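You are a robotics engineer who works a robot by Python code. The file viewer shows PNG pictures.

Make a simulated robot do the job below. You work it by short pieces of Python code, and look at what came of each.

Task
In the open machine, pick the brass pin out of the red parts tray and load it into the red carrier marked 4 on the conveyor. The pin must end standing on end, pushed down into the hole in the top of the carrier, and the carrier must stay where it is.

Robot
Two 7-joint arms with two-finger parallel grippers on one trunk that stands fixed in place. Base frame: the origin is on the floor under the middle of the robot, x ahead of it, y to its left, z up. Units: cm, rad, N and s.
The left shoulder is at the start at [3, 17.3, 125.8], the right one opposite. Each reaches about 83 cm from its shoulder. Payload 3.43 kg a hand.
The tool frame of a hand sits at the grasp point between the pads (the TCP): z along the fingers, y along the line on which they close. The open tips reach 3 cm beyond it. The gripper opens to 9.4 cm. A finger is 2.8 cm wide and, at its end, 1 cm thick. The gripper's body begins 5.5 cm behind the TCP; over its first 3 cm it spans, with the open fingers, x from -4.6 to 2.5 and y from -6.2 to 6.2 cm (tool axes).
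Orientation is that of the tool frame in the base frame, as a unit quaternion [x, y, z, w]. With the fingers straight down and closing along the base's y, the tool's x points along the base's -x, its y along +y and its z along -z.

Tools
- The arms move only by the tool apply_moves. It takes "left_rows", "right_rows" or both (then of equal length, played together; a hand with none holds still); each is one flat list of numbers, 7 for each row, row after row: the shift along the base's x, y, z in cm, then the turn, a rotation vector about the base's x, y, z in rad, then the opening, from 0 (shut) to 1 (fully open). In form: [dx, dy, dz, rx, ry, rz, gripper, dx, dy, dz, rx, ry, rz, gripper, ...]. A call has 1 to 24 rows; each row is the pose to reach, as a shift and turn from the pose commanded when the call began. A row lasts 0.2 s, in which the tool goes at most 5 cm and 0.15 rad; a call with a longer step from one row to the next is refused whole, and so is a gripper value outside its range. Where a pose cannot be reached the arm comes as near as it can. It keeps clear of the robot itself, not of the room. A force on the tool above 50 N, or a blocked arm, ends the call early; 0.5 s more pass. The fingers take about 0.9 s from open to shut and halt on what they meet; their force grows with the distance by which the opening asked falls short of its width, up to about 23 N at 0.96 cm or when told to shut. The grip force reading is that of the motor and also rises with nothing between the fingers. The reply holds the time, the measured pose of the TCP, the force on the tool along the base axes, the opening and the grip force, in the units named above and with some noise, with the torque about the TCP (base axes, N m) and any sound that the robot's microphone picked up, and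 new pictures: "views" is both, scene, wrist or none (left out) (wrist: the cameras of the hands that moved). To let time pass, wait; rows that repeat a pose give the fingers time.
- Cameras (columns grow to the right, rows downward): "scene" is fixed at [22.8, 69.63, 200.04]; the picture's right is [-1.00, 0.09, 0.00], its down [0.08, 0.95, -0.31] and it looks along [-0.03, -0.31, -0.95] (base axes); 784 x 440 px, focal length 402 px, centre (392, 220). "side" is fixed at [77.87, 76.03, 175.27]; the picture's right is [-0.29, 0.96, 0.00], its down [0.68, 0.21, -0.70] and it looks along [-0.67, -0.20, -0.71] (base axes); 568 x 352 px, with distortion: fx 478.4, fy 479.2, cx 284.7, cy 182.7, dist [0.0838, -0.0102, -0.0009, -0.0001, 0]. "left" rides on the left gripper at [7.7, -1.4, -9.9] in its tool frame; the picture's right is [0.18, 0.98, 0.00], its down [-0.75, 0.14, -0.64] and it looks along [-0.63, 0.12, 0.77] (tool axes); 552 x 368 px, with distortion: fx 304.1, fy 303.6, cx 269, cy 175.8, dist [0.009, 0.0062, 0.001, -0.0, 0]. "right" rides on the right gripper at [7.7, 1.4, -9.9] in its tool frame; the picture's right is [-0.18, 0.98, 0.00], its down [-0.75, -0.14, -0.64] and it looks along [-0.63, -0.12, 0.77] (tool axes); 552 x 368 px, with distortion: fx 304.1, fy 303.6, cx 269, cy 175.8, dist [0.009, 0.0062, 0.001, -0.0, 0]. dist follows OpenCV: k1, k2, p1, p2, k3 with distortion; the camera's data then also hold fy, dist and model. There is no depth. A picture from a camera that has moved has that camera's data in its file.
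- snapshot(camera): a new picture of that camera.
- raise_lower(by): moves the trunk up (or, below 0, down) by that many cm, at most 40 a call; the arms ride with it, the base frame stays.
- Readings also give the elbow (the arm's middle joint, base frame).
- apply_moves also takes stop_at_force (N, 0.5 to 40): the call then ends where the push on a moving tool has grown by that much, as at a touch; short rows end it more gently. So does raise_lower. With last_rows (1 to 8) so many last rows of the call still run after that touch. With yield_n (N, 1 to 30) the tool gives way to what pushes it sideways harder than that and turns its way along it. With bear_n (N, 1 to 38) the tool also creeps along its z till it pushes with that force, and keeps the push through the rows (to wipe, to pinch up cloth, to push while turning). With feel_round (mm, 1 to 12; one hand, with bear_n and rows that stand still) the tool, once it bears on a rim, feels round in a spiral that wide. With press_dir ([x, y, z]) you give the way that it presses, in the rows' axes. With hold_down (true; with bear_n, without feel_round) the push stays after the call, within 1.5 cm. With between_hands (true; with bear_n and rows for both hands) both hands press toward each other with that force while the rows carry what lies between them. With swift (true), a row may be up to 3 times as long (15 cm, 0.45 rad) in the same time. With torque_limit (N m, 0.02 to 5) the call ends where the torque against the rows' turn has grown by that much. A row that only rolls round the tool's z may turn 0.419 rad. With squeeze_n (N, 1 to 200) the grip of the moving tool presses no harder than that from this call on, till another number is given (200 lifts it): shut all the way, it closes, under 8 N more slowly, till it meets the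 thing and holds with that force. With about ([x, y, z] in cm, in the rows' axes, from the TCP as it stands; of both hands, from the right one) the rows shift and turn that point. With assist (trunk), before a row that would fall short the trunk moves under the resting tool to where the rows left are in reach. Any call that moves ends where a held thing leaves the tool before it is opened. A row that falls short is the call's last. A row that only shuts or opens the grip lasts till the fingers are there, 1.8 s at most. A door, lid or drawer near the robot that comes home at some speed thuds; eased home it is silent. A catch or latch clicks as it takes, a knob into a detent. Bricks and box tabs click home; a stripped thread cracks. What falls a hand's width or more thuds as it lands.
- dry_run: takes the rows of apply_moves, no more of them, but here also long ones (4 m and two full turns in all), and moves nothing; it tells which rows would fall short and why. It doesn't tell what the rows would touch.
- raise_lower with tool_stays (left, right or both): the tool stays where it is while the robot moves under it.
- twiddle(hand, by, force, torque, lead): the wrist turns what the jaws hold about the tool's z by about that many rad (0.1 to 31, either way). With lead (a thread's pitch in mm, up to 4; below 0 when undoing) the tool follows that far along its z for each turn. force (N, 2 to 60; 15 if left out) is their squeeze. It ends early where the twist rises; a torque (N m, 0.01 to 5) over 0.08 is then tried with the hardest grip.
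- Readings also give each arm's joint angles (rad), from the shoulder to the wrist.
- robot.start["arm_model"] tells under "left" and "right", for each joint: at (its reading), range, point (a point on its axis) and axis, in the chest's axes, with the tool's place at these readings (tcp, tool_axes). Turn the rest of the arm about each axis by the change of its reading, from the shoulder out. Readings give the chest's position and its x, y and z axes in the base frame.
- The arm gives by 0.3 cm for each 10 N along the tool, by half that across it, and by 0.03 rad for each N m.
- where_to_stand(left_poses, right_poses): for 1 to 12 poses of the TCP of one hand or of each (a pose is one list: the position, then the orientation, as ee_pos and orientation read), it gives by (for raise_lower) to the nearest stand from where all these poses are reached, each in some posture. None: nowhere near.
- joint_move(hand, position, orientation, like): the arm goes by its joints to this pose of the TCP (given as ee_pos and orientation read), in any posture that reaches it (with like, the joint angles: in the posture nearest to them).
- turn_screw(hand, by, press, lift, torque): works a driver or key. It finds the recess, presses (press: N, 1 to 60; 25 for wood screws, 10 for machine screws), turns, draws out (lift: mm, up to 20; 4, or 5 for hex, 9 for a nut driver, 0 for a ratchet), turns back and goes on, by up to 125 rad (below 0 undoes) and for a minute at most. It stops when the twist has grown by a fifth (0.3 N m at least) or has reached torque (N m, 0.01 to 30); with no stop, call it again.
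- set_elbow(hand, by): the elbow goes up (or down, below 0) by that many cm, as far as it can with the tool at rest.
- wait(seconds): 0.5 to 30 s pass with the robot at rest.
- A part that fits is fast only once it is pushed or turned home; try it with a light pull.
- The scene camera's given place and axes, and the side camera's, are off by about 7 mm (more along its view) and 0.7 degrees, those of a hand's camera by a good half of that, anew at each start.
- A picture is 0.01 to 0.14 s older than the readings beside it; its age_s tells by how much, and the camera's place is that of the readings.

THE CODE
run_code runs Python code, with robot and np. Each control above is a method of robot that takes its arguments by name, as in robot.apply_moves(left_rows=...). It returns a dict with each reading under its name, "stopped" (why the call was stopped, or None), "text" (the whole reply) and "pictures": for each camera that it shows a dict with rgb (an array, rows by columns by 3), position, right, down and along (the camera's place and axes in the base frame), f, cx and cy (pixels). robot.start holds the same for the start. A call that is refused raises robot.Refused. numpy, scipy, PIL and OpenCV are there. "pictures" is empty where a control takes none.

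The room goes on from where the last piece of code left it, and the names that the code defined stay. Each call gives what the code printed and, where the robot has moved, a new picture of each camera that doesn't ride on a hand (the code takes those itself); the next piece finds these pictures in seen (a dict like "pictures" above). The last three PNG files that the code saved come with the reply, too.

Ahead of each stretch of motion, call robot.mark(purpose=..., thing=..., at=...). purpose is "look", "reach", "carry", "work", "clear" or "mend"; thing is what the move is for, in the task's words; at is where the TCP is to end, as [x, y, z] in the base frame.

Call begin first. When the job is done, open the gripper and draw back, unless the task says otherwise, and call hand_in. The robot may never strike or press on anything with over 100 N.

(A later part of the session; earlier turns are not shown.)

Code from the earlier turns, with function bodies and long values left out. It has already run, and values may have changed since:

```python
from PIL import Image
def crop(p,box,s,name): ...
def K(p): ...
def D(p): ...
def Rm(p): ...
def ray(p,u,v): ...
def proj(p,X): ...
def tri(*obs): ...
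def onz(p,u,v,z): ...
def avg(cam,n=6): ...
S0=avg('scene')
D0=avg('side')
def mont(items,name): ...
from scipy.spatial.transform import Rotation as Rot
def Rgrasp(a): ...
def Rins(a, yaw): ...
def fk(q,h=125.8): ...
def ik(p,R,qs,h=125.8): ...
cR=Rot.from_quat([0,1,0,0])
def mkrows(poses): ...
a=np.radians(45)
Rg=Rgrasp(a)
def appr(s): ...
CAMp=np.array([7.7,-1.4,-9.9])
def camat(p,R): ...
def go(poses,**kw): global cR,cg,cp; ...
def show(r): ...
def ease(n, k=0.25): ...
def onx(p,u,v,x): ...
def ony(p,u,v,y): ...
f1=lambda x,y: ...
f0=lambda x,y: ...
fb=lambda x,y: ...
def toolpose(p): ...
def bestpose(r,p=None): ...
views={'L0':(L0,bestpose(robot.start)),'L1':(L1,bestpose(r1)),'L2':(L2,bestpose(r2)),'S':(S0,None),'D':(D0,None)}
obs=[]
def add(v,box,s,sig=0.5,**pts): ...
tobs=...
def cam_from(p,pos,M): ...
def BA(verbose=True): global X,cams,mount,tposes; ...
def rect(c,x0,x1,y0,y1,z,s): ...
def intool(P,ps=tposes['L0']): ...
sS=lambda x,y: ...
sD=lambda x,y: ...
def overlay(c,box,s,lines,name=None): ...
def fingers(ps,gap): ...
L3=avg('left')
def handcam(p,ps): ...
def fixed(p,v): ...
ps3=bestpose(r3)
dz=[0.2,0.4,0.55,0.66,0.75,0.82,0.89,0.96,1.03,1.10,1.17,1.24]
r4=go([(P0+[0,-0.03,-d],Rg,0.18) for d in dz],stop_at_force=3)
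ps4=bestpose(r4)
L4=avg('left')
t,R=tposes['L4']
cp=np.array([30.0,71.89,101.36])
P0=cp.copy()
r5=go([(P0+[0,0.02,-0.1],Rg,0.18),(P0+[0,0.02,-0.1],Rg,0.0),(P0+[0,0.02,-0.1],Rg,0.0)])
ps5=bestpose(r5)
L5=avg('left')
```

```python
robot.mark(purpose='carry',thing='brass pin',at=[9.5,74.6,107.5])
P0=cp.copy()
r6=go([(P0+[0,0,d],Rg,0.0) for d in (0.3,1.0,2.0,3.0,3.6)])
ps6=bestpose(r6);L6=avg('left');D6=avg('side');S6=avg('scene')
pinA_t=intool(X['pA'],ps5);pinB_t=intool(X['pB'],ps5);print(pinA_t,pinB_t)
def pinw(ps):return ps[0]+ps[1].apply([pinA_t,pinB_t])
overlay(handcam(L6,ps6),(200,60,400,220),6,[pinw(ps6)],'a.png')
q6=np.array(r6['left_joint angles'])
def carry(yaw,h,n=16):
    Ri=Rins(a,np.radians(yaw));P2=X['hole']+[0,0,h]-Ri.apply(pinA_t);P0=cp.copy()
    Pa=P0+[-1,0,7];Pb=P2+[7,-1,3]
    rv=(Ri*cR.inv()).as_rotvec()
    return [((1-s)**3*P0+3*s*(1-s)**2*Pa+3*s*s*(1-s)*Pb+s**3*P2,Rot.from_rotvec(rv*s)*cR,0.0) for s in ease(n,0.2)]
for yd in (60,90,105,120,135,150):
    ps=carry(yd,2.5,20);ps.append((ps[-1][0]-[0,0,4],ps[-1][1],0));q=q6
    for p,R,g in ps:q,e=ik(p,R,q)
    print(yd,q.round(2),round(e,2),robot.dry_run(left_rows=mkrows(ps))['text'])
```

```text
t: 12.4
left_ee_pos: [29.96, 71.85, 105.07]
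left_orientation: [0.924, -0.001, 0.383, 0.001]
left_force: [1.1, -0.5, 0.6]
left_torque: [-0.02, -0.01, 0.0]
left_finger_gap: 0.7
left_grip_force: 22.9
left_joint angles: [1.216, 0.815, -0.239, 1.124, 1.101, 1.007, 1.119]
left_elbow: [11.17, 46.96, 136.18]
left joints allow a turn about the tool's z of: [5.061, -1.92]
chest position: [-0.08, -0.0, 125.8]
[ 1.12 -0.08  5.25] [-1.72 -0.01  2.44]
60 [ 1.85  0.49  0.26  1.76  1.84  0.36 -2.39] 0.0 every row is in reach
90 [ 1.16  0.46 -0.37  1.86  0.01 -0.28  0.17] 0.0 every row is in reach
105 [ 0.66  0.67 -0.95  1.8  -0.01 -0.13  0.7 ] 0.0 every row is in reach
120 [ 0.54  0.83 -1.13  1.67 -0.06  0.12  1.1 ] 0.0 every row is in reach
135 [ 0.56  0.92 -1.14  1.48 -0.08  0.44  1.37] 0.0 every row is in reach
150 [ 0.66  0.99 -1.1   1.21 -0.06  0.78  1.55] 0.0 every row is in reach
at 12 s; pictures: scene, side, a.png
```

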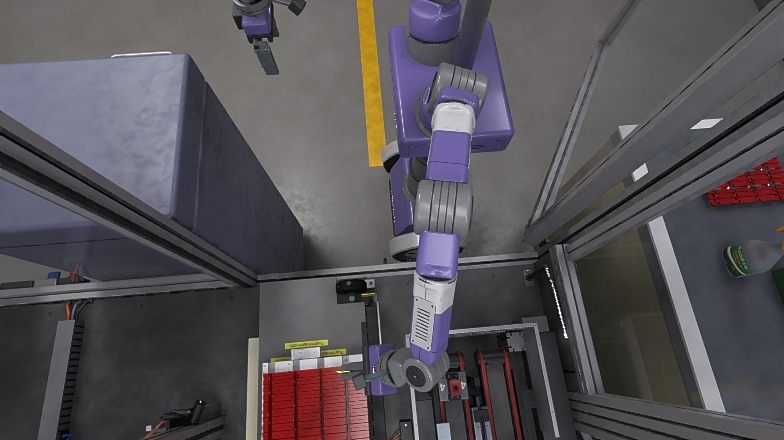

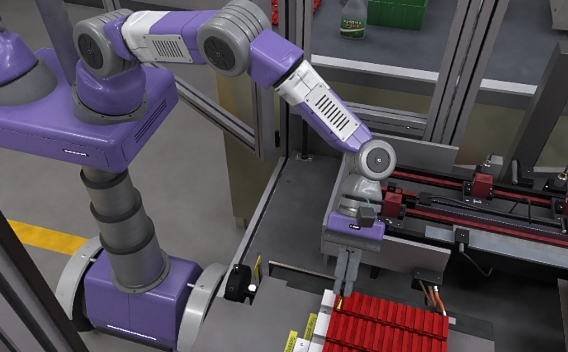

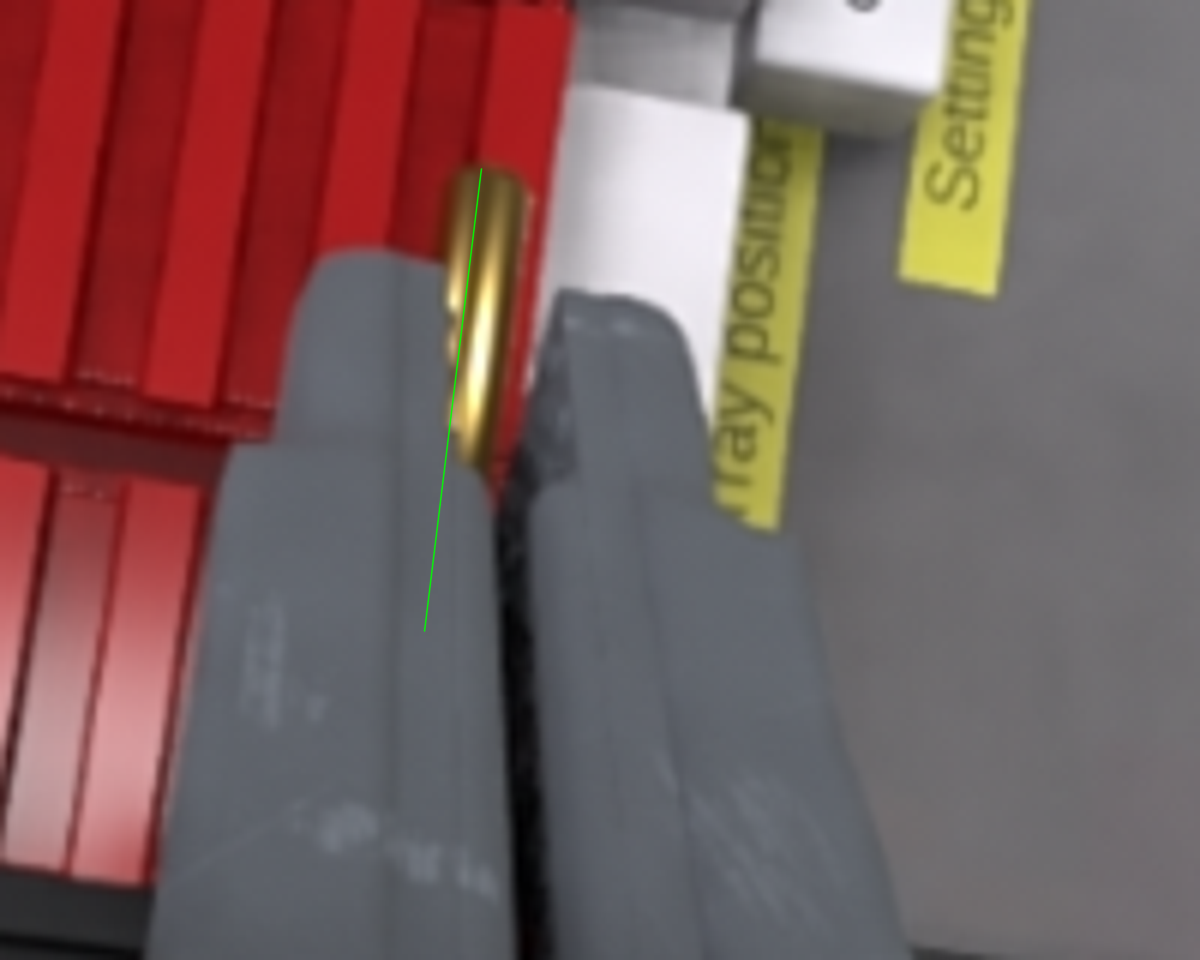

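```python
body=np.array([[-4.6,y,z] for y in(-1.6,1.6) for z in (-6,-9.6)]+[[x,y,z] for x in(-2.5,2.5) for y in(-6.2,6.2) for z in (-5.5,-11)]+[list(CAMp+[1.5,0,1]),list(pinA_t)])
for yd in (135,150):
    ps=carry(yd,2.5,20);q=q6;print(yd)
    for p,R,g in ps:
        q,e=ik(p,R,q);B=p+R.apply(body);c=handcam(L6,(p,R))
        print(p.round(1),q.round(2),'elbow',fk(q)[2][3].round(0),'low',B[B[:,2].argmin()].round(1),'cam',c['position'].round(1),proj(c,X['hole'])[0].round())
```

```text
135
[ 30.   71.9 105. ] [ 1.21  0.81 -0.25  1.12  1.09  1.    1.13] elbow [ 11.  47. 136.] low [ 34.4  72.  102.1] cam [ 28.6  73.6 117. ] [  7. 870.]
[ 29.9  71.9 105.5] [ 1.19  0.8  -0.27  1.12  1.06  1.    1.14] elbow [ 12.  47. 136.] low [ 34.2  72.  102.4] cam [ 29.   73.5 117.5] [ 53. 764.]
[ 29.6  71.9 106.3] [ 1.16  0.78 -0.3   1.12  1.    0.99  1.17] elbow [ 12.  46. 137.] low [ 33.8  72.  102.9] cam [ 29.5  73.2 118.4] [104. 648.]
[ 29.1  72.  107.3] [ 1.11  0.75 -0.36  1.11  0.92  0.99  1.2 ] elbow [ 13.  46. 138.] low [ 33.   72.  103.6] cam [ 30.   72.9 119.4] [150. 544.]
[ 28.4  72.1 108.3] [ 1.06  0.73 -0.42  1.11  0.83  0.99  1.24] elbow [ 13.  45. 139.] low [ 31.9  72.1 104.3] cam [ 30.4  72.5 120.3] [186. 465.]
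[ 27.4  72.3 109.2] [ 1.01  0.71 -0.47  1.11  0.74  1.    1.26] elbow [ 14.  44. 140.] low [ 30.6  72.3 104.9] cam [ 30.6  72.  121. ] [212. 406.]
[ 26.3  72.4 110. ] [ 0.96  0.69 -0.53  1.11  0.65  1.    1.28] elbow [ 15.  44. 141.] low [ 29.1  72.5 105.4] cam [ 30.5  71.6 121.5] [233. 358.]
[ 25.1  72.6 110.7] [ 0.92  0.68 -0.58  1.11  0.57  0.99  1.28] elbow [ 15.  43. 141.] low [ 27.4  72.8 105.9] cam [ 30.3  71.2 121.7] [249. 318.]
[ 23.7  72.9 111.3] [ 0.88  0.67 -0.63  1.12  0.49  0.98  1.29] elbow [ 16.  43. 142.] low [ 25.6  73.2 106.3] cam [ 29.8  70.8 121.7] [263. 282.]
[ 22.3  73.1 111.8] [ 0.83  0.66 -0.69  1.14  0.41  0.96  1.28] elbow [ 16.  42. 142.] low [ 23.7  73.5 106.6] cam [ 29.2  70.4 121.5] [275. 249.]
[ 20.8  73.3 112.1] [ 0.79  0.66 -0.74  1.17  0.33  0.93  1.28] elbow [ 17.  42. 142.] low [ 21.7  73.9 106.9] cam [ 28.4  70.  121. ] [285. 219.]
[ 19.2  73.6 112.4] [ 0.75  0.66 -0.79  1.21  0.26  0.89  1.27] elbow [ 17.  41. 143.] low [ 19.7  74.4 107.1] cam [ 27.5  69.7 120.4] [293. 190.]
[ 17.6  73.9 112.5] [ 0.71  0.66 -0.85  1.25  0.18  0.84  1.27] elbow [ 18.  41. 143.] low [ 17.6  74.8 107.2] cam [ 26.4  69.3 119.5] [299. 162.]
[ 16.   74.1 112.5] [ 0.66  0.67 -0.91  1.29  0.11  0.79  1.27] elbow [ 18.  40. 143.] low [ 15.6  75.3 107.2] cam [ 25.3  69.  118.5] [303. 134.]
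[ 14.4  74.4 112.3] [ 0.62  0.69 -0.97  1.34  0.05  0.72  1.28] elbow [ 19.  40. 143.] low [ 13.6  75.8 107.2] cam [ 24.   68.7 117.3] [304. 108.]
[ 12.9  74.6 112.1] [ 0.58  0.73 -1.03  1.39 -0.01  0.65  1.29] elbow [ 20.  39. 142.] low [ 11.6  76.2 107.1] cam [ 22.6  68.4 115.9] [302.  83.]
[ 11.6  74.8 111.8] [ 0.55  0.77 -1.09  1.43 -0.06  0.58  1.31] elbow [ 21.  39. 141.] low [ 10.   76.6 107. ] cam [ 21.4  68.1 114.6] [298.  63.]
[ 10.7  74.9 111.5] [ 0.53  0.8  -1.14  1.46 -0.09  0.53  1.32] elbow [ 22.  39. 141.] low [  8.9  76.9 106.8] cam [ 20.5  67.9 113.5] [292.  50.]
[ 10.2  75.  111.3] [ 0.52  0.83 -1.16  1.48 -0.11  0.5   1.33] elbow [ 23.  39. 140.] low [  8.3  77.1 106.7] cam [ 20.   67.9 112.9] [288.  44.]
[ 10.1  75.  111.2] [ 0.51  0.84 -1.17  1.49 -0.11  0.49  1.34] elbow [ 23.  39. 140.] low [  8.1  77.2 106.7] cam [ 19.8  67.8 112.7] [287.  42.]
150
[ 30.   71.9 105. ] [ 1.21  0.81 -0.25  1.12  1.09  1.    1.13] elbow [ 11.  47. 136.] low [ 34.4  72.  102. ] cam [ 28.6  73.6 117. ] [  6. 870.]
[ 29.9  71.9 105.5] [ 1.19  0.8  -0.27  1.12  1.06  1.    1.15] elbow [ 12.  47. 136.] low [ 34.2  72.  102.4] cam [ 29.   73.5 117.5] [ 49. 763.]
[ 29.6  71.9 106.3] [ 1.15  0.78 -0.31  1.11  1.    1.    1.19] elbow [ 12.  46. 137.] low [ 33.8  72.  102.9] cam [ 29.5  73.4 118.4] [ 96. 646.]
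[ 29.2  72.  107.3] [ 1.1   0.75 -0.37  1.11  0.92  1.    1.25] elbow [ 13.  46. 138.] low [ 33.   72.1 103.5] cam [ 30.1  73.2 119.4] [138. 542.]
[ 28.4  72.2 108.3] [ 1.05  0.74 -0.43  1.09  0.82  1.01  1.3 ] elbow [ 14.  45. 139.] low [ 31.9  72.2 104.2] cam [ 30.5  73.  120.3] [171. 461.]
[ 27.5  72.3 109.2] [ 1.    0.72 -0.49  1.07  0.74  1.03  1.35] elbow [ 14.  45. 139.] low [ 30.6  72.4 104.8] cam [ 30.8  72.8 121. ] [195. 402.]
[ 26.5  72.6 110. ] [ 0.96  0.72 -0.55  1.06  0.65  1.04  1.39] elbow [ 15.  44. 140.] low [ 29.1  72.7 105.4] cam [ 30.8  72.6 121.4] [214. 354.]
[ 25.3  72.8 110.7] [ 0.92  0.71 -0.61  1.04  0.57  1.06  1.41] elbow [ 16.  44. 140.] low [ 27.5  73.  105.8] cam [ 30.7  72.5 121.6] [229. 313.]
[ 23.9  73.1 111.3] [ 0.88  0.72 -0.66  1.03  0.49  1.07  1.43] elbow [ 16.  43. 140.] low [ 25.7  73.3 106.2] cam [ 30.3  72.3 121.6] [242. 278.]
[ 22.5  73.4 111.8] [ 0.85  0.72 -0.71  1.03  0.42  1.08  1.44] elbow [ 17.  43. 140.] low [ 23.8  73.7 106.6] cam [ 29.9  72.2 121.4] [253. 246.]
[ 21.   73.7 112.1] [ 0.82  0.73 -0.76  1.03  0.34  1.07  1.44] elbow [ 17.  43. 140.] low [ 21.8  74.1 106.8] cam [ 29.2  72.  121. ] [263. 215.]
[ 19.5  74.  112.4] [ 0.78  0.74 -0.81  1.04  0.28  1.06  1.45] elbow [ 18.  42. 140.] low [ 19.8  74.6 107. ] cam [ 28.5  71.9 120.4] [271. 187.]
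[ 18.   74.3 112.5] [ 0.75  0.75 -0.86  1.06  0.21  1.04  1.45] elbow [ 18.  42. 140.] low [ 17.7  75.  107.2] cam [ 27.6  71.8 119.5] [278. 160.]
[ 16.4  74.6 112.5] [ 0.72  0.77 -0.91  1.09  0.14  1.01  1.45] elbow [ 19.  42. 140.] low [ 15.7  75.5 107.2] cam [ 26.6  71.7 118.5] [284. 133.]
[ 14.9  74.9 112.3] [ 0.7   0.79 -0.97  1.12  0.08  0.97  1.46] elbow [ 20.  41. 140.] low [ 13.7  75.9 107.2] cam [ 25.5  71.6 117.3] [288. 107.]
[ 13.4  75.2 112.1] [ 0.67  0.83 -1.02  1.15  0.03  0.93  1.47] elbow [ 21.  41. 139.] low [ 11.7  76.4 107.1] cam [ 24.3  71.4 115.9] [290.  83.]
[ 12.1  75.4 111.8] [ 0.65  0.86 -1.06  1.18 -0.02  0.89  1.49] elbow [ 22.  41. 138.] low [ 10.1  76.7 107. ] cam [ 23.2  71.3 114.6] [290.  63.]
[ 11.2  75.5 111.5] [ 0.63  0.89 -1.1   1.21 -0.05  0.85  1.5 ] elbow [ 22.  41. 138.] low [  8.9  77.  106.8] cam [ 22.4  71.2 113.6] [289.  50.]
[ 10.7  75.6 111.3] [ 0.62  0.91 -1.12  1.22 -0.07  0.83  1.51] elbow [ 23.  41. 137.] low [  8.3  77.1 106.7] cam [ 22.   71.2 112.9] [287.  44.]
[ 10.6  75.6 111.2] [ 0.62  0.92 -1.12  1.22 -0.08  0.83  1.51] elbow [ 23.  41. 137.] low [  8.1  77.2 106.7] cam [ 21.8  71.2 112.7] [287.  42.]
at 12 s; pictures: none, as the robot has not moved
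```

```python
ps=carry(135,2.5,17);Ri=ps[-1][1]
print(robot.dry_run(left_rows=mkrows(ps))['text'])
robot.mark(purpose='carry',thing='brass pin',at=[10.1,75.0,107.4])
r7=go(ps)
ps7=bestpose(r7);L7=avg('left');D7=avg('side');S7=avg('scene')
print(cp,ps7[0],(ps7[1]*Ri.inv()).as_rotvec(),pinw(ps7))
top=[X[k] for k in ('c1','c2','c3','c4','c1')]
crop(L7,(0,0,552,368),2.5,'a.png')
overlay(handcam(L7,ps7),(210,0,370,160),7,[pinw(ps7),top],'b.png')
i1=overlay(fixed(S7,'S'),(425,355,485,415),12,[pinw(ps7)]+fingers(ps7,0.7))
i2=overlay(fixed(D7,'D'),(360,155,420,215),12,[pinw(ps7)]+fingers(ps7,0.7))
Image.fromarray(np.hstack([i1,i2])).save('c.png')
```

```text
every row is in reach
t: 16.3
left_ee_pos: [10.15, 74.98, 111.11]
left_orientation: [0.854, -0.354, -0.353, -0.146]
left_force: [-0.7, -0.5, -0.2]
left_torque: [0.02, 0.0, 0.0]
left_finger_gap: 0.7
left_grip_force: 23.3
left_joint angles: [0.52, 0.831, -1.155, 1.484, -0.138, 0.496, 1.354]
left_elbow: [22.85, 38.55, 139.93]
left joints allow a turn about the tool's z of: [4.887, -2.443]
chest position: [-0.1, -0.01, 125.8]
[ 10.07298851  75.03303128 111.21194605] [ 10.14971942  74.98156032 111.0761437 ] [-0.00293824  0.00060718 -0.00103628] [[  8.14074428  77.09196847 106.56687588]
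 [  8.07864301  77.0692755  110.56215164]]
at 16 s; pictures: scene, side, a.png, b.png, c.png
```

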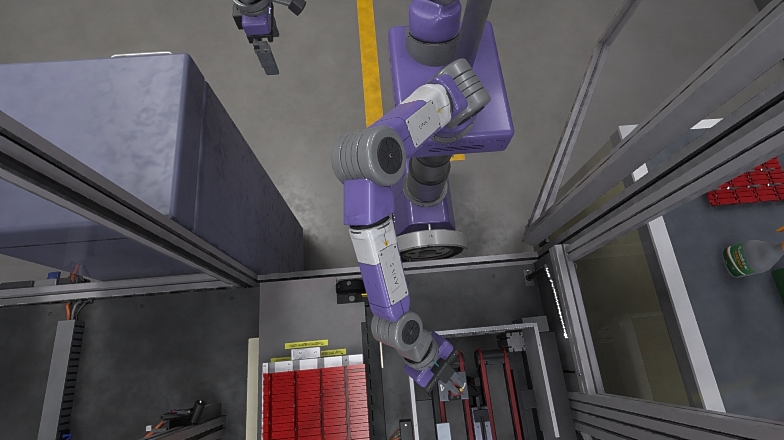

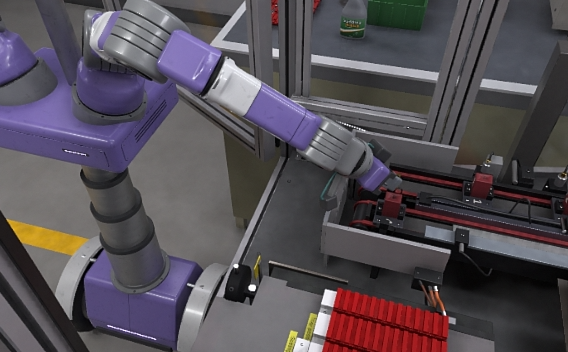

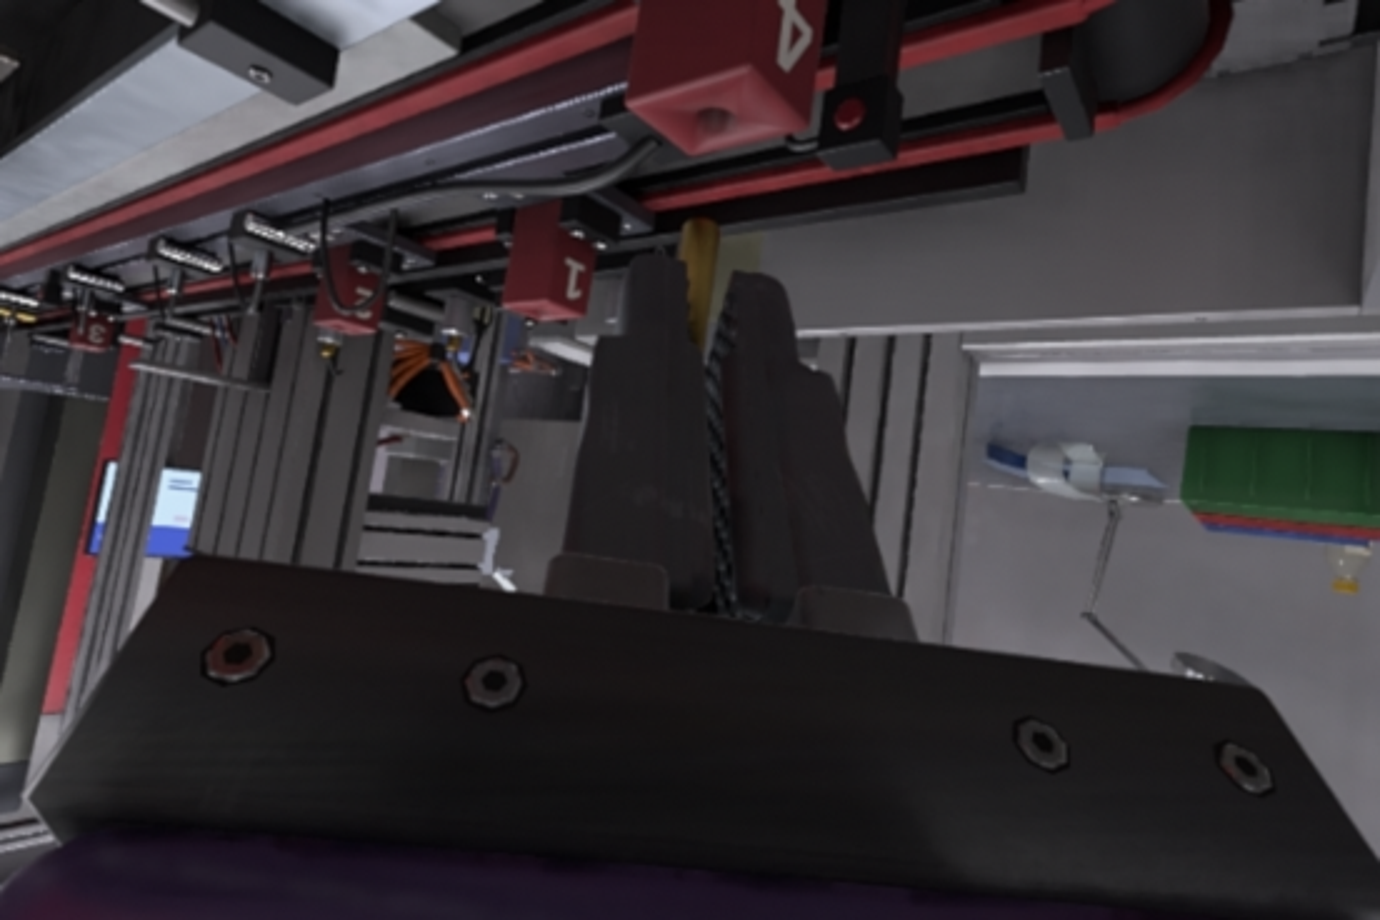

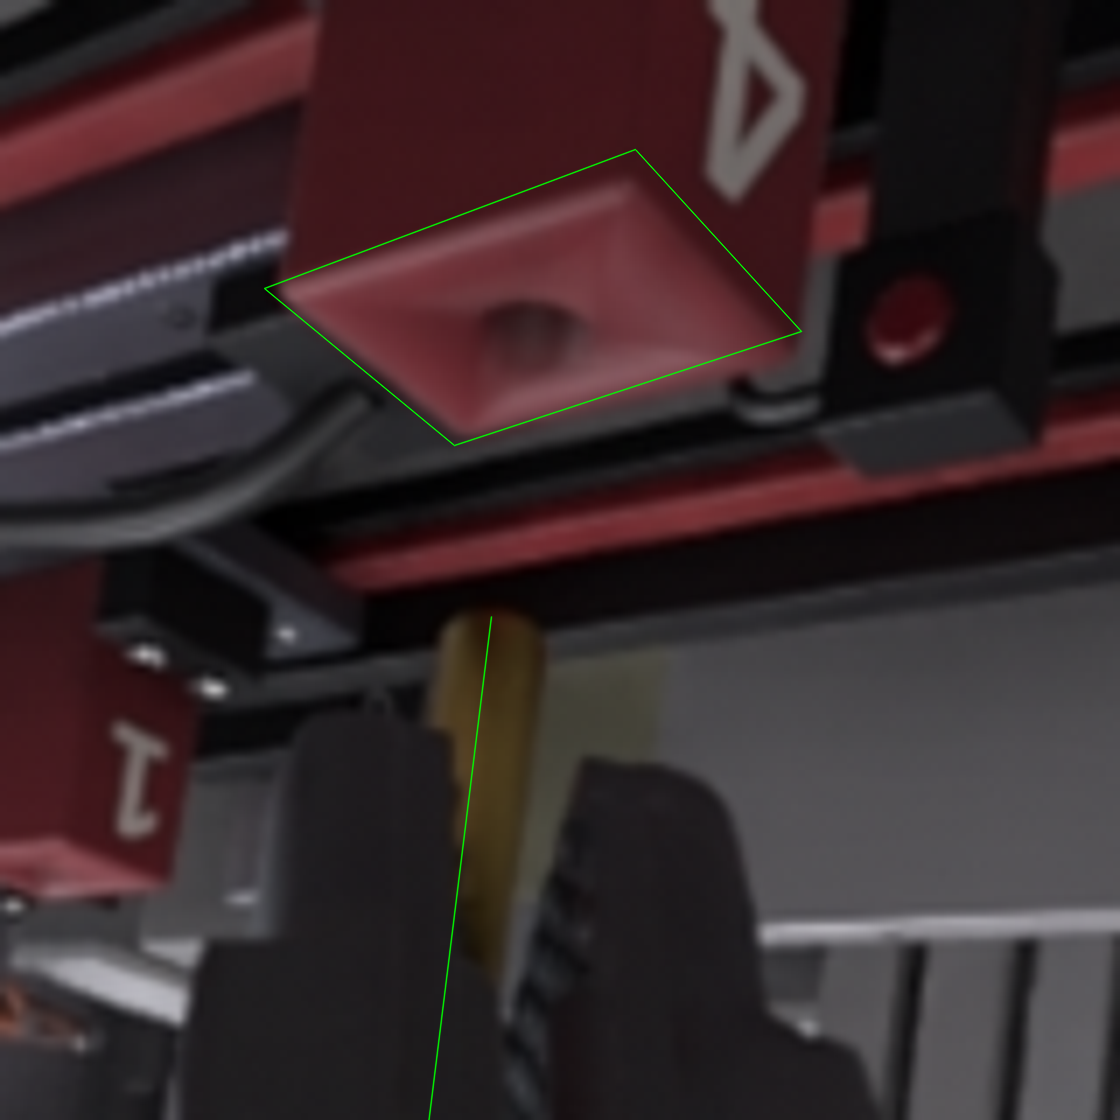

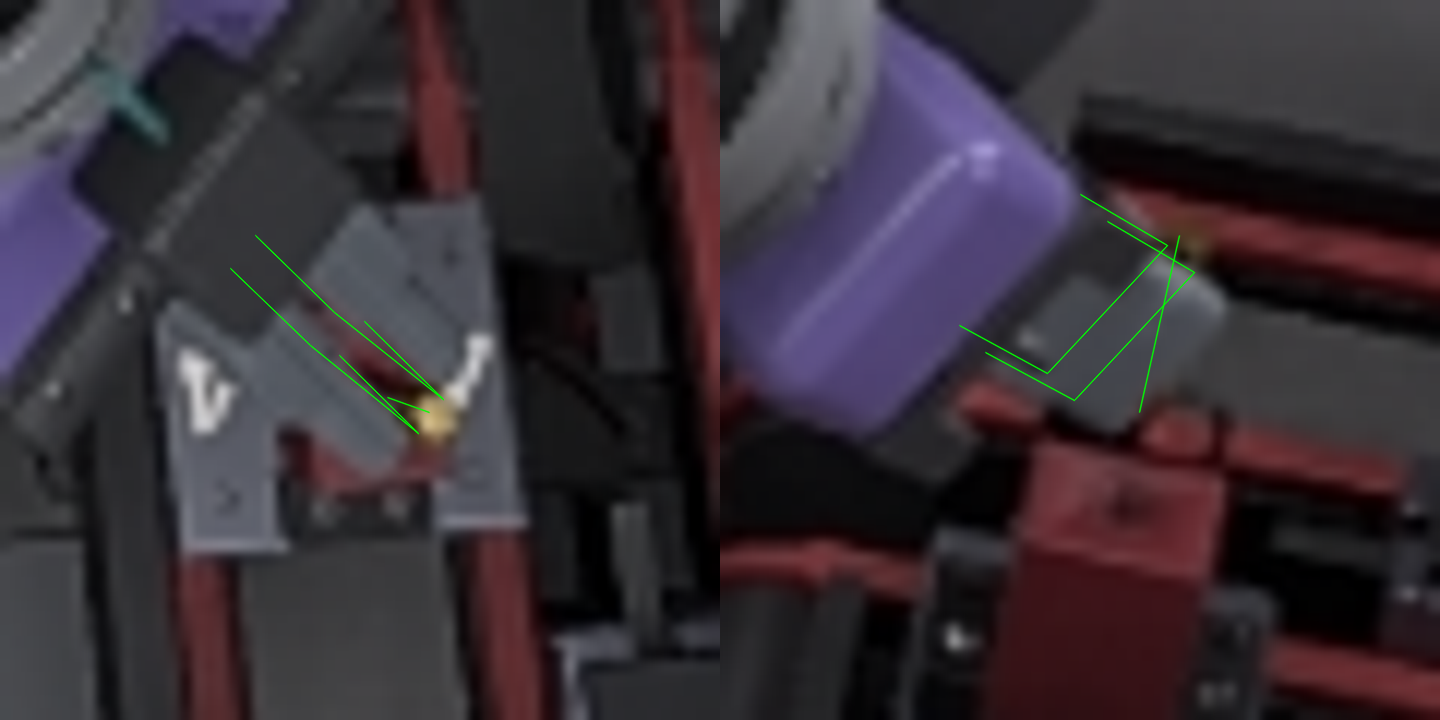

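```python
L7=avg('left',12);S7=avg('scene',10)
def gain(p,g):d=dict(p);d['rgb']=np.asarray(p['rgb'])*g;return d
mont([(gain(L7,1.9),(240,15,335,115),12)],'a.png')
mont([(gain(S0,1.3),(445,376,469,400),30),(gain(S7,1.3),(445,376,469,400),30)],'b.png')
mont([(gain(D0,1.6),(380,168,410,208),24),(gain(D7,1.6),(380,168,410,208),24)],'c.png')
```

```text
at 16 s; pictures: a.png, b.png, c.png
```

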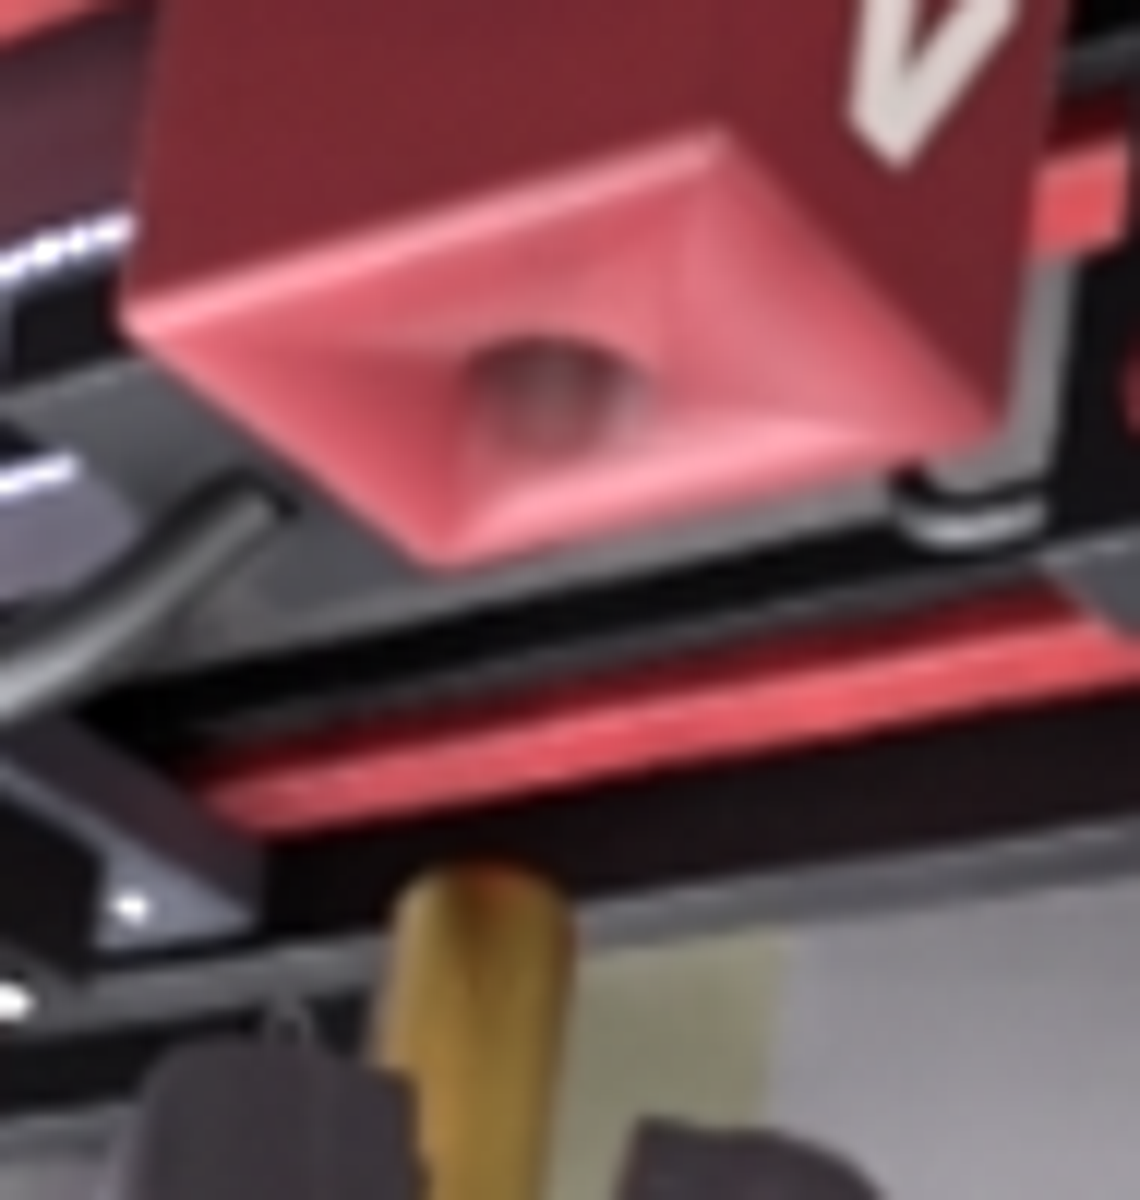

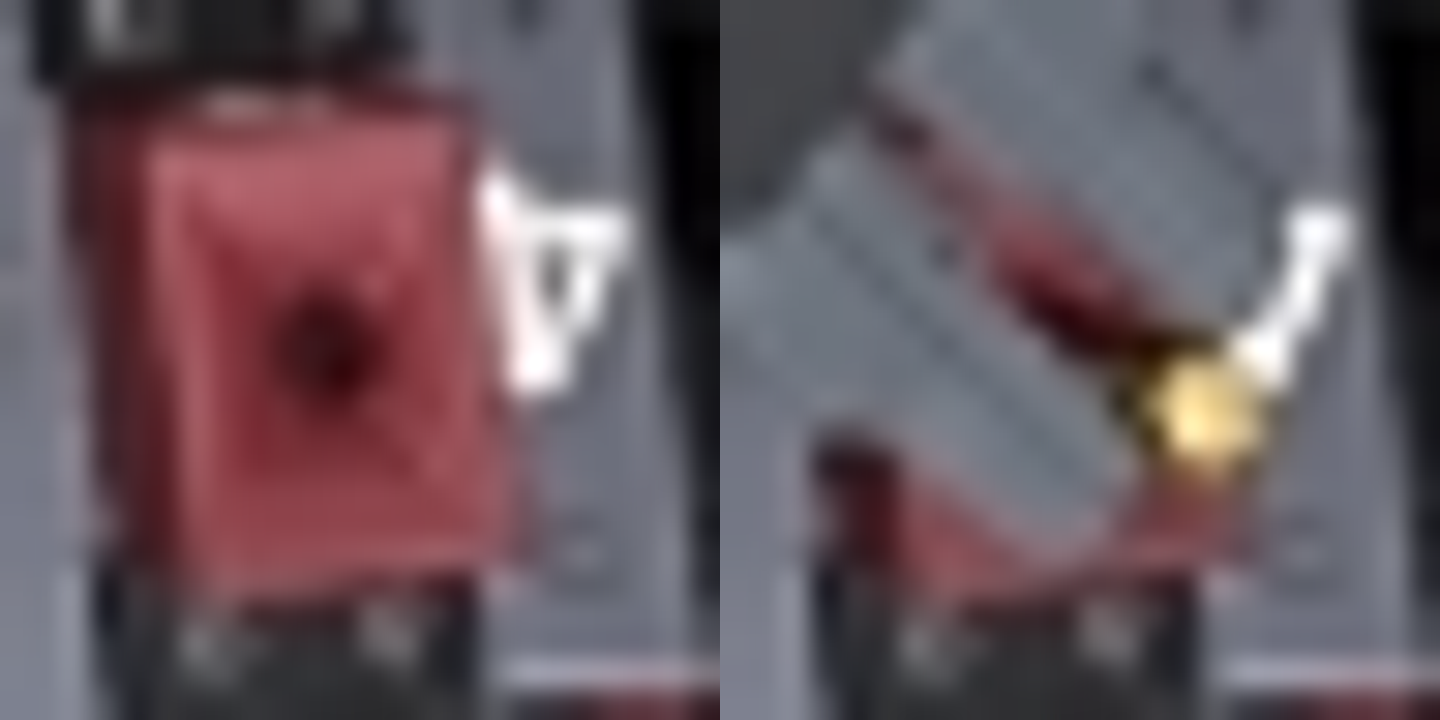

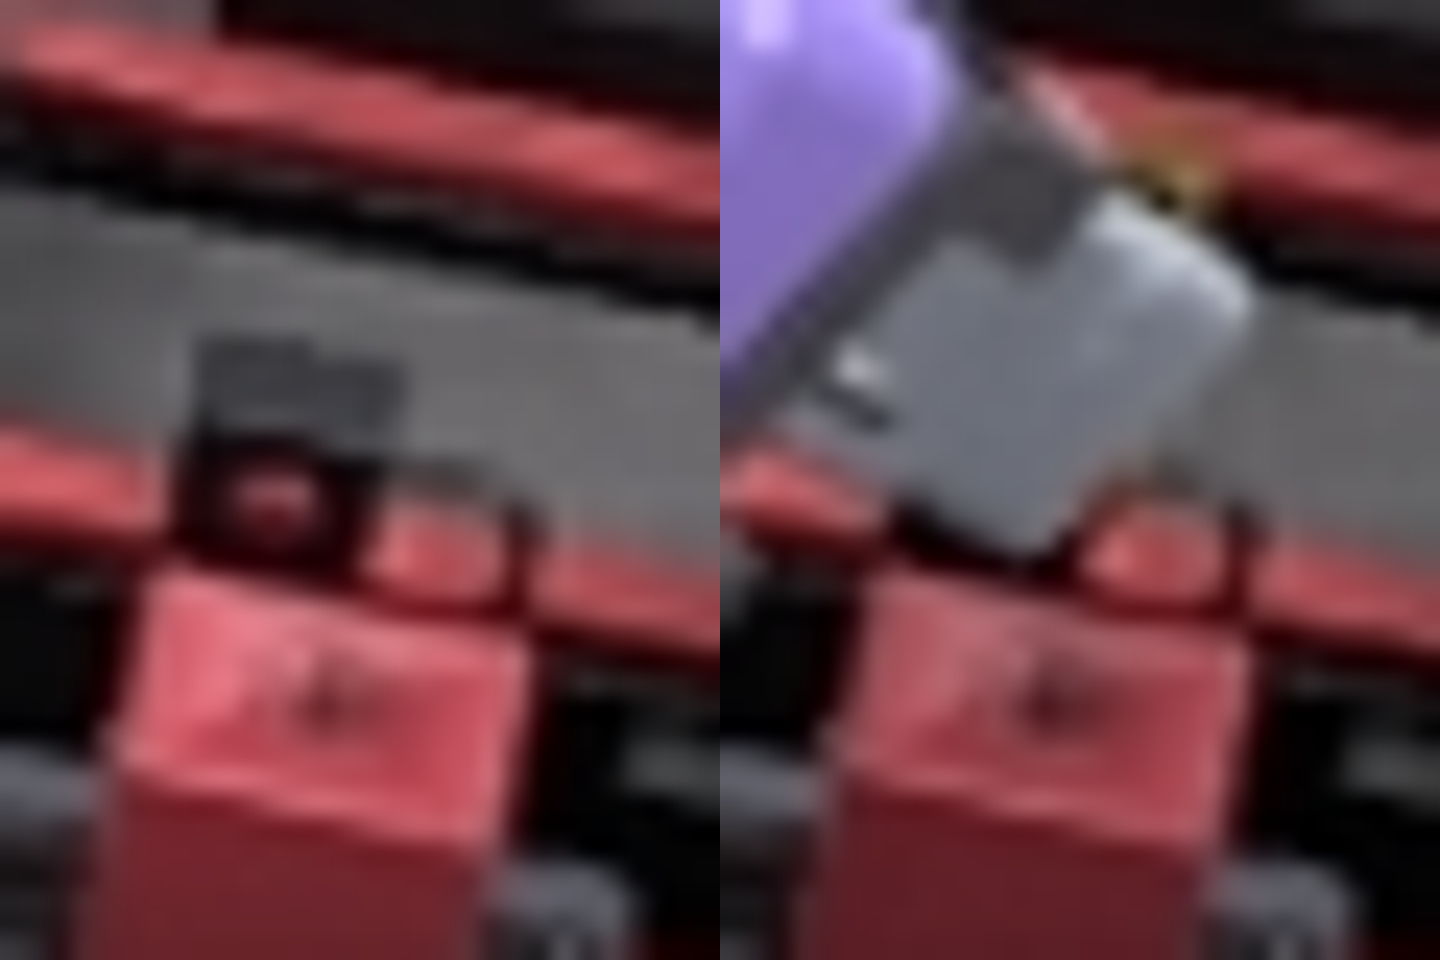

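```python
obs[:]=[o for o in obs if o[1] not in('hole','c1','c2','c3','c4')]
views['L7']=(L7,ps7)
add('L7',(240,15),12,hole=(553,388),c1=(722,125),c2=(1008,430),c3=(437,580),c4=(115,322))
add('S',(445,376),30,sig=0.4,hole=(325,350),c1=(145,135),c2=(465,112),c3=(515,570),c4=(190,600),top=(487,415))
add('D',(380,168),24,sig=0.4,hole=(322,708),c1=(105,762),c2=(152,570),c3=(535,635),c4=(495,848),top=(455,172))
tobs+=[('S',ps7,list(pinB_t),445+487/30,376+415/30,0.5),('D',ps7,list(pinB_t),380+455/24,168+172/24,0.7)]
BA(False)
for n in ('pA','pB','hole','c1','c2','c3','c4','top'):print(n,X[n].round(2))
print('pin model',pinw(tposes['L7']))
c=cams['L7'];ps=tposes['L7']
def pintip(c,ps,u,v):
    o,d=ray(c,u,v);A=pinw(ps)[0];n=ps[1].apply([-.7071,0,.7071]);return o+d*((A-o)@n)/(d@n)
tip=pintip(c,ps,240+487/12,15+895/12);print('tip',tip,intool(tip,ps))
print('pin edges',pintip(c,ps,240+385/12,15+960/12),pintip(c,ps,240+572/12,15+980/12))
for xy in ((460,385),(648,390),(553,335),(550,455)):print(onz(c,240+xy[0]/12,15+xy[1]/12,X['hole'][2]))
print('top by scene',onz(cams['S'],445+487/30,376+415/30,pinw(ps)[1][2]),'hole by scene',onz(cams['S'],445+325/30,376+350/30,X['hole'][2]))
```

```text
mount [-0.273 -0.364  0.379 -0.     0.001  0.008] [0.066 0.052 0.084 0.002 0.002 0.003] rms 0.37288771169789897
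tool L0 [1.3, -4.71, 2.9] [0.6 0.2]
tool L0 [1.3, 4.71, 2.9] [-1.2 -0.6]
tool L1 [1.3, -3.35, 2.9] [2.1 0.6]
tool L1 [1.3, 3.35, 2.9] [-1.   0.2]
tool L2 [1.3, -1.25, 2.9] [1.2 0.8]
tool L2 [1.3, 1.25, 2.9] [-2.2 -0.6]
tool D [1.3, 1.25, 3] [0.2 0.1]
tool D [1.3, -1.25, 3] [-0.1 -0. ]
tool S [np.float64(-1.72), np.float64(-0.01), np.float64(2.44)] [-0.3 -0. ]
tool D [np.float64(-1.72), np.float64(-0.01), np.float64(2.44)] [-0.3 -0.2]
pA [34.49 71.98 98.46]
pB [30.5  71.9  98.43]
hole [  8.14  77.08 104.36]
c1 [  9.29  75.52 104.27]
c2 [  6.89  75.55 104.26]
c3 [  6.88  78.64 104.35]
c4 [  9.26  78.65 104.29]
top [  8.01  77.11 110.46]
pin model [[  8.15070957  77.09164536 106.56497807]
 [  8.0883916   77.06904009 110.56025097]]
tip [  8.12629221  77.06747609 106.64470356] [ 1.06 -0.05  5.19]
pin edges [  8.40313257  77.34454247 107.00507827] [  7.83533699  76.77791533 106.94492401]
[  8.32  77.45 104.36]
[  7.95  76.71 104.36]
[  8.48  76.85 104.36]
[  7.67  77.42 104.36]
top by scene [  8.03  77.08 110.56] hole by scene [  8.12  77.08 104.36]
at 16 s; pictures: none, as the robot has not moved
```

```python
pinA_t=intool(tip,ps)
P0=cp.copy()
r8=go([(P0+[0,0,-d],Ri,0.0) for d in (0.4,1.1,1.7,1.95)])
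ps8=bestpose(r8);L8=avg('left',10);S8=avg('scene',8)
print(cp,ps8[0],pinw(ps8))
mont([(gain(L8,1.9),(240,35,335,135),12)],'a.png')
mont([(gain(S0,1.3),(445,376,469,400),30),(gain(S8,1.3),(445,376,469,400),30)],'b.png')
```

```text
t: 17.4
left_ee_pos: [9.99, 75.0, 109.3]
left_orientation: [0.854, -0.354, -0.353, -0.146]
left_force: [0.2, -0.3, -0.7]
left_torque: [0.01, 0.03, 0.0]
left_finger_gap: 0.7
left_grip_force: 23.4
left_joint angles: [0.541, 0.867, -1.14, 1.484, -0.124, 0.468, 1.37]
left_elbow: [23.06, 38.81, 139.0]
left joints allow a turn about the tool's z of: [5.061, -2.443]
chest position: [-0.08, -0.01, 125.8]
[ 10.07298851  75.03303128 109.26194605] [ 10.01505439  74.98421748 109.26321778] [[  7.986286    77.07259666 104.83772671]
 [  7.94269438  77.07036746 108.74804572]]
at 17 s; pictures: scene, side, a.png, b.png
```

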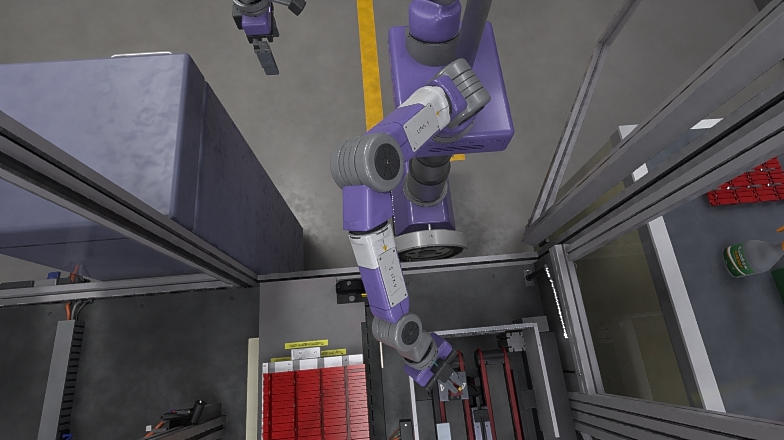

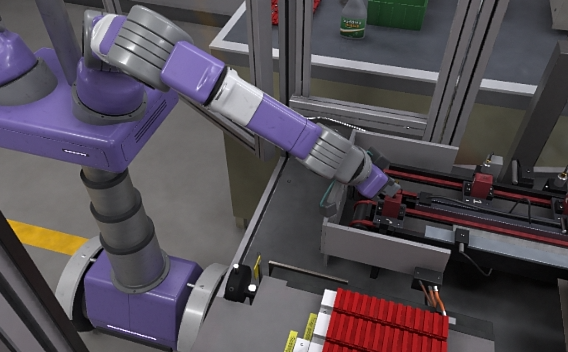

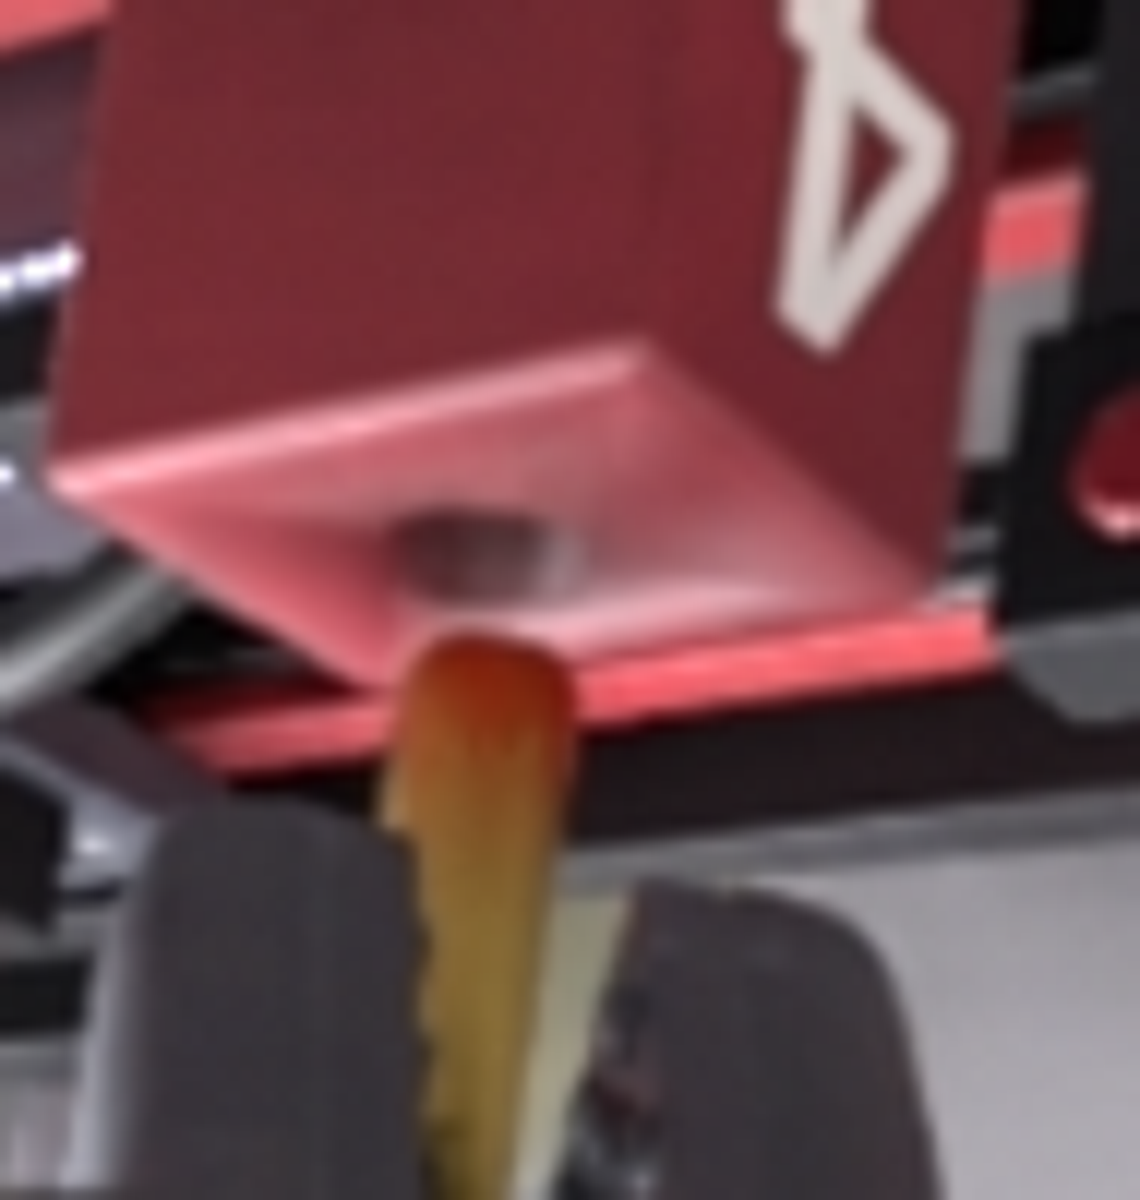

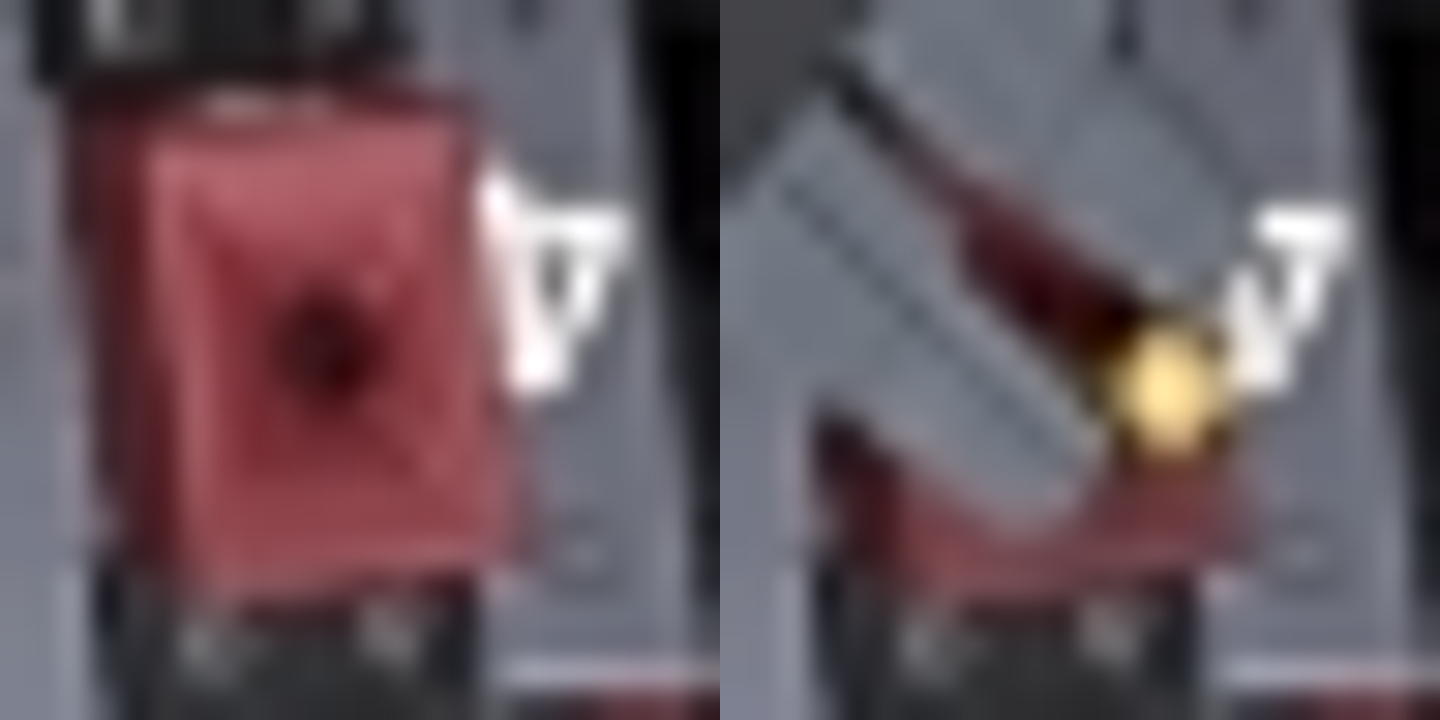

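```python
views['L8']=(L8,ps8)
add('L8',(240,35),12,hole=(487,555),c1=(650,338),c2=(940,595),c4=(42,480),four=(825,355))
add('L7',(240,15),12,four=(900,172))
tobs+=[('S',ps8,list(pinB_t),445+445/30,376+392/30,0.5)]
BA(False)
c=cams['L8'];ps=tposes['L8']
tip=pintip(c,ps,240+490/12,35+662/12);print('tip',tip,'hole',X['hole'],ps[0])
print('hole by hand',onz(c,240+487/12,35+555/12,X['hole'][2]),np.mean([X[k] for k in('c1','c2','c3','c4')],0))
print('top by scene',onz(cams['S'],445+445/30,376+392/30,pinw(ps)[1][2]-0.05),'hole by scene',onz(cams['S'],445+325/30,376+350/30,X['hole'][2]))
```

```text
mount [-0.265 -0.368  0.37  -0.     0.001  0.008] [0.065 0.052 0.083 0.002 0.002 0.003] rms 0.3748543438968563
tool L0 [1.3, -4.71, 2.9] [0.7 0.2]
tool L0 [1.3, 4.71, 2.9] [-1.2 -0.6]
tool L1 [1.3, -3.35, 2.9] [2.2 0.6]
tool L1 [1.3, 3.35, 2.9] [-1.   0.2]
tool L2 [1.3, -1.25, 2.9] [1.3 0.8]
tool L2 [1.3, 1.25, 2.9] [-2.2 -0.5]
tool D [1.3, 1.25, 3] [0.2 0.1]
tool D [1.3, -1.25, 3] [-0.1 -0. ]
tool S [np.float64(-1.72), np.float64(-0.01), np.float64(2.44)] [-0.4 -0. ]
tool D [np.float64(-1.72), np.float64(-0.01), np.float64(2.44)] [-0.3 -0.1]
tool S [np.float64(-1.72), np.float64(-0.01), np.float64(2.44)] [0.2 0. ]
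tip [  8.00117866  77.05574077 104.83687553] hole [  8.12007303  77.07262398 104.39790828] [ 10.04306769  74.98149005 109.24144539]
hole by hand [  8.1   77.08 104.4 ] [  8.06356328  77.09043053 104.31312745]
top by scene [  7.97  77.07 108.68] hole by scene [  8.11  77.08 104.4 ]
at 17 s; pictures: none, as the robot has not moved
```

```python
robot.mark(purpose='work',thing='brass pin into the hole of carrier 4',at=[10.2,75.05,107.55])
P0=cp.copy()
r9=go([(P0+[0.11,0.02,-d],Ri,0.0) for d in (0.12,0.25,0.37,0.49,0.61,0.75,0.9,1.1,1.3,1.5,1.68)],stop_at_force=5)
ps9=bestpose(r9);L9=avg('left',8);S9=avg('scene',6)
print(cp,ps9[0],pinw(ps9))
mont([(gain(L9,1.9),(230,55,345,155),10)],'a.png')
mont([(gain(S0,1.3),(435,366,479,410),16),(gain(S9,1.3),(435,366,479,410),16)],'b.png')
```

```text
t: 20.0
left_ee_pos: [10.16, 75.07, 107.7]
left_orientation: [0.854, -0.353, -0.353, -0.145]
left_force: [-0.8, 0.2, -1.0]
left_torque: [-0.03, 0.01, 0.04]
left_finger_gap: 0.7
left_grip_force: 22.8
left_joint angles: [0.56, 0.902, -1.126, 1.47, -0.11, 0.454, 1.384]
left_elbow: [23.24, 39.51, 137.75]
left joints allow a turn about the tool's z of: [5.061, -2.443]
chest position: [-0.08, -0.01, 125.8]
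[ 10.18298851  75.05303128 107.58194605] [ 10.18534618  75.08323305 107.7009018 ] [[  8.1549935   77.1679782  103.27442401]
 [  8.11003303  77.1661972  107.18472775]]
at 20 s; pictures: scene, side, a.png, b.png
```

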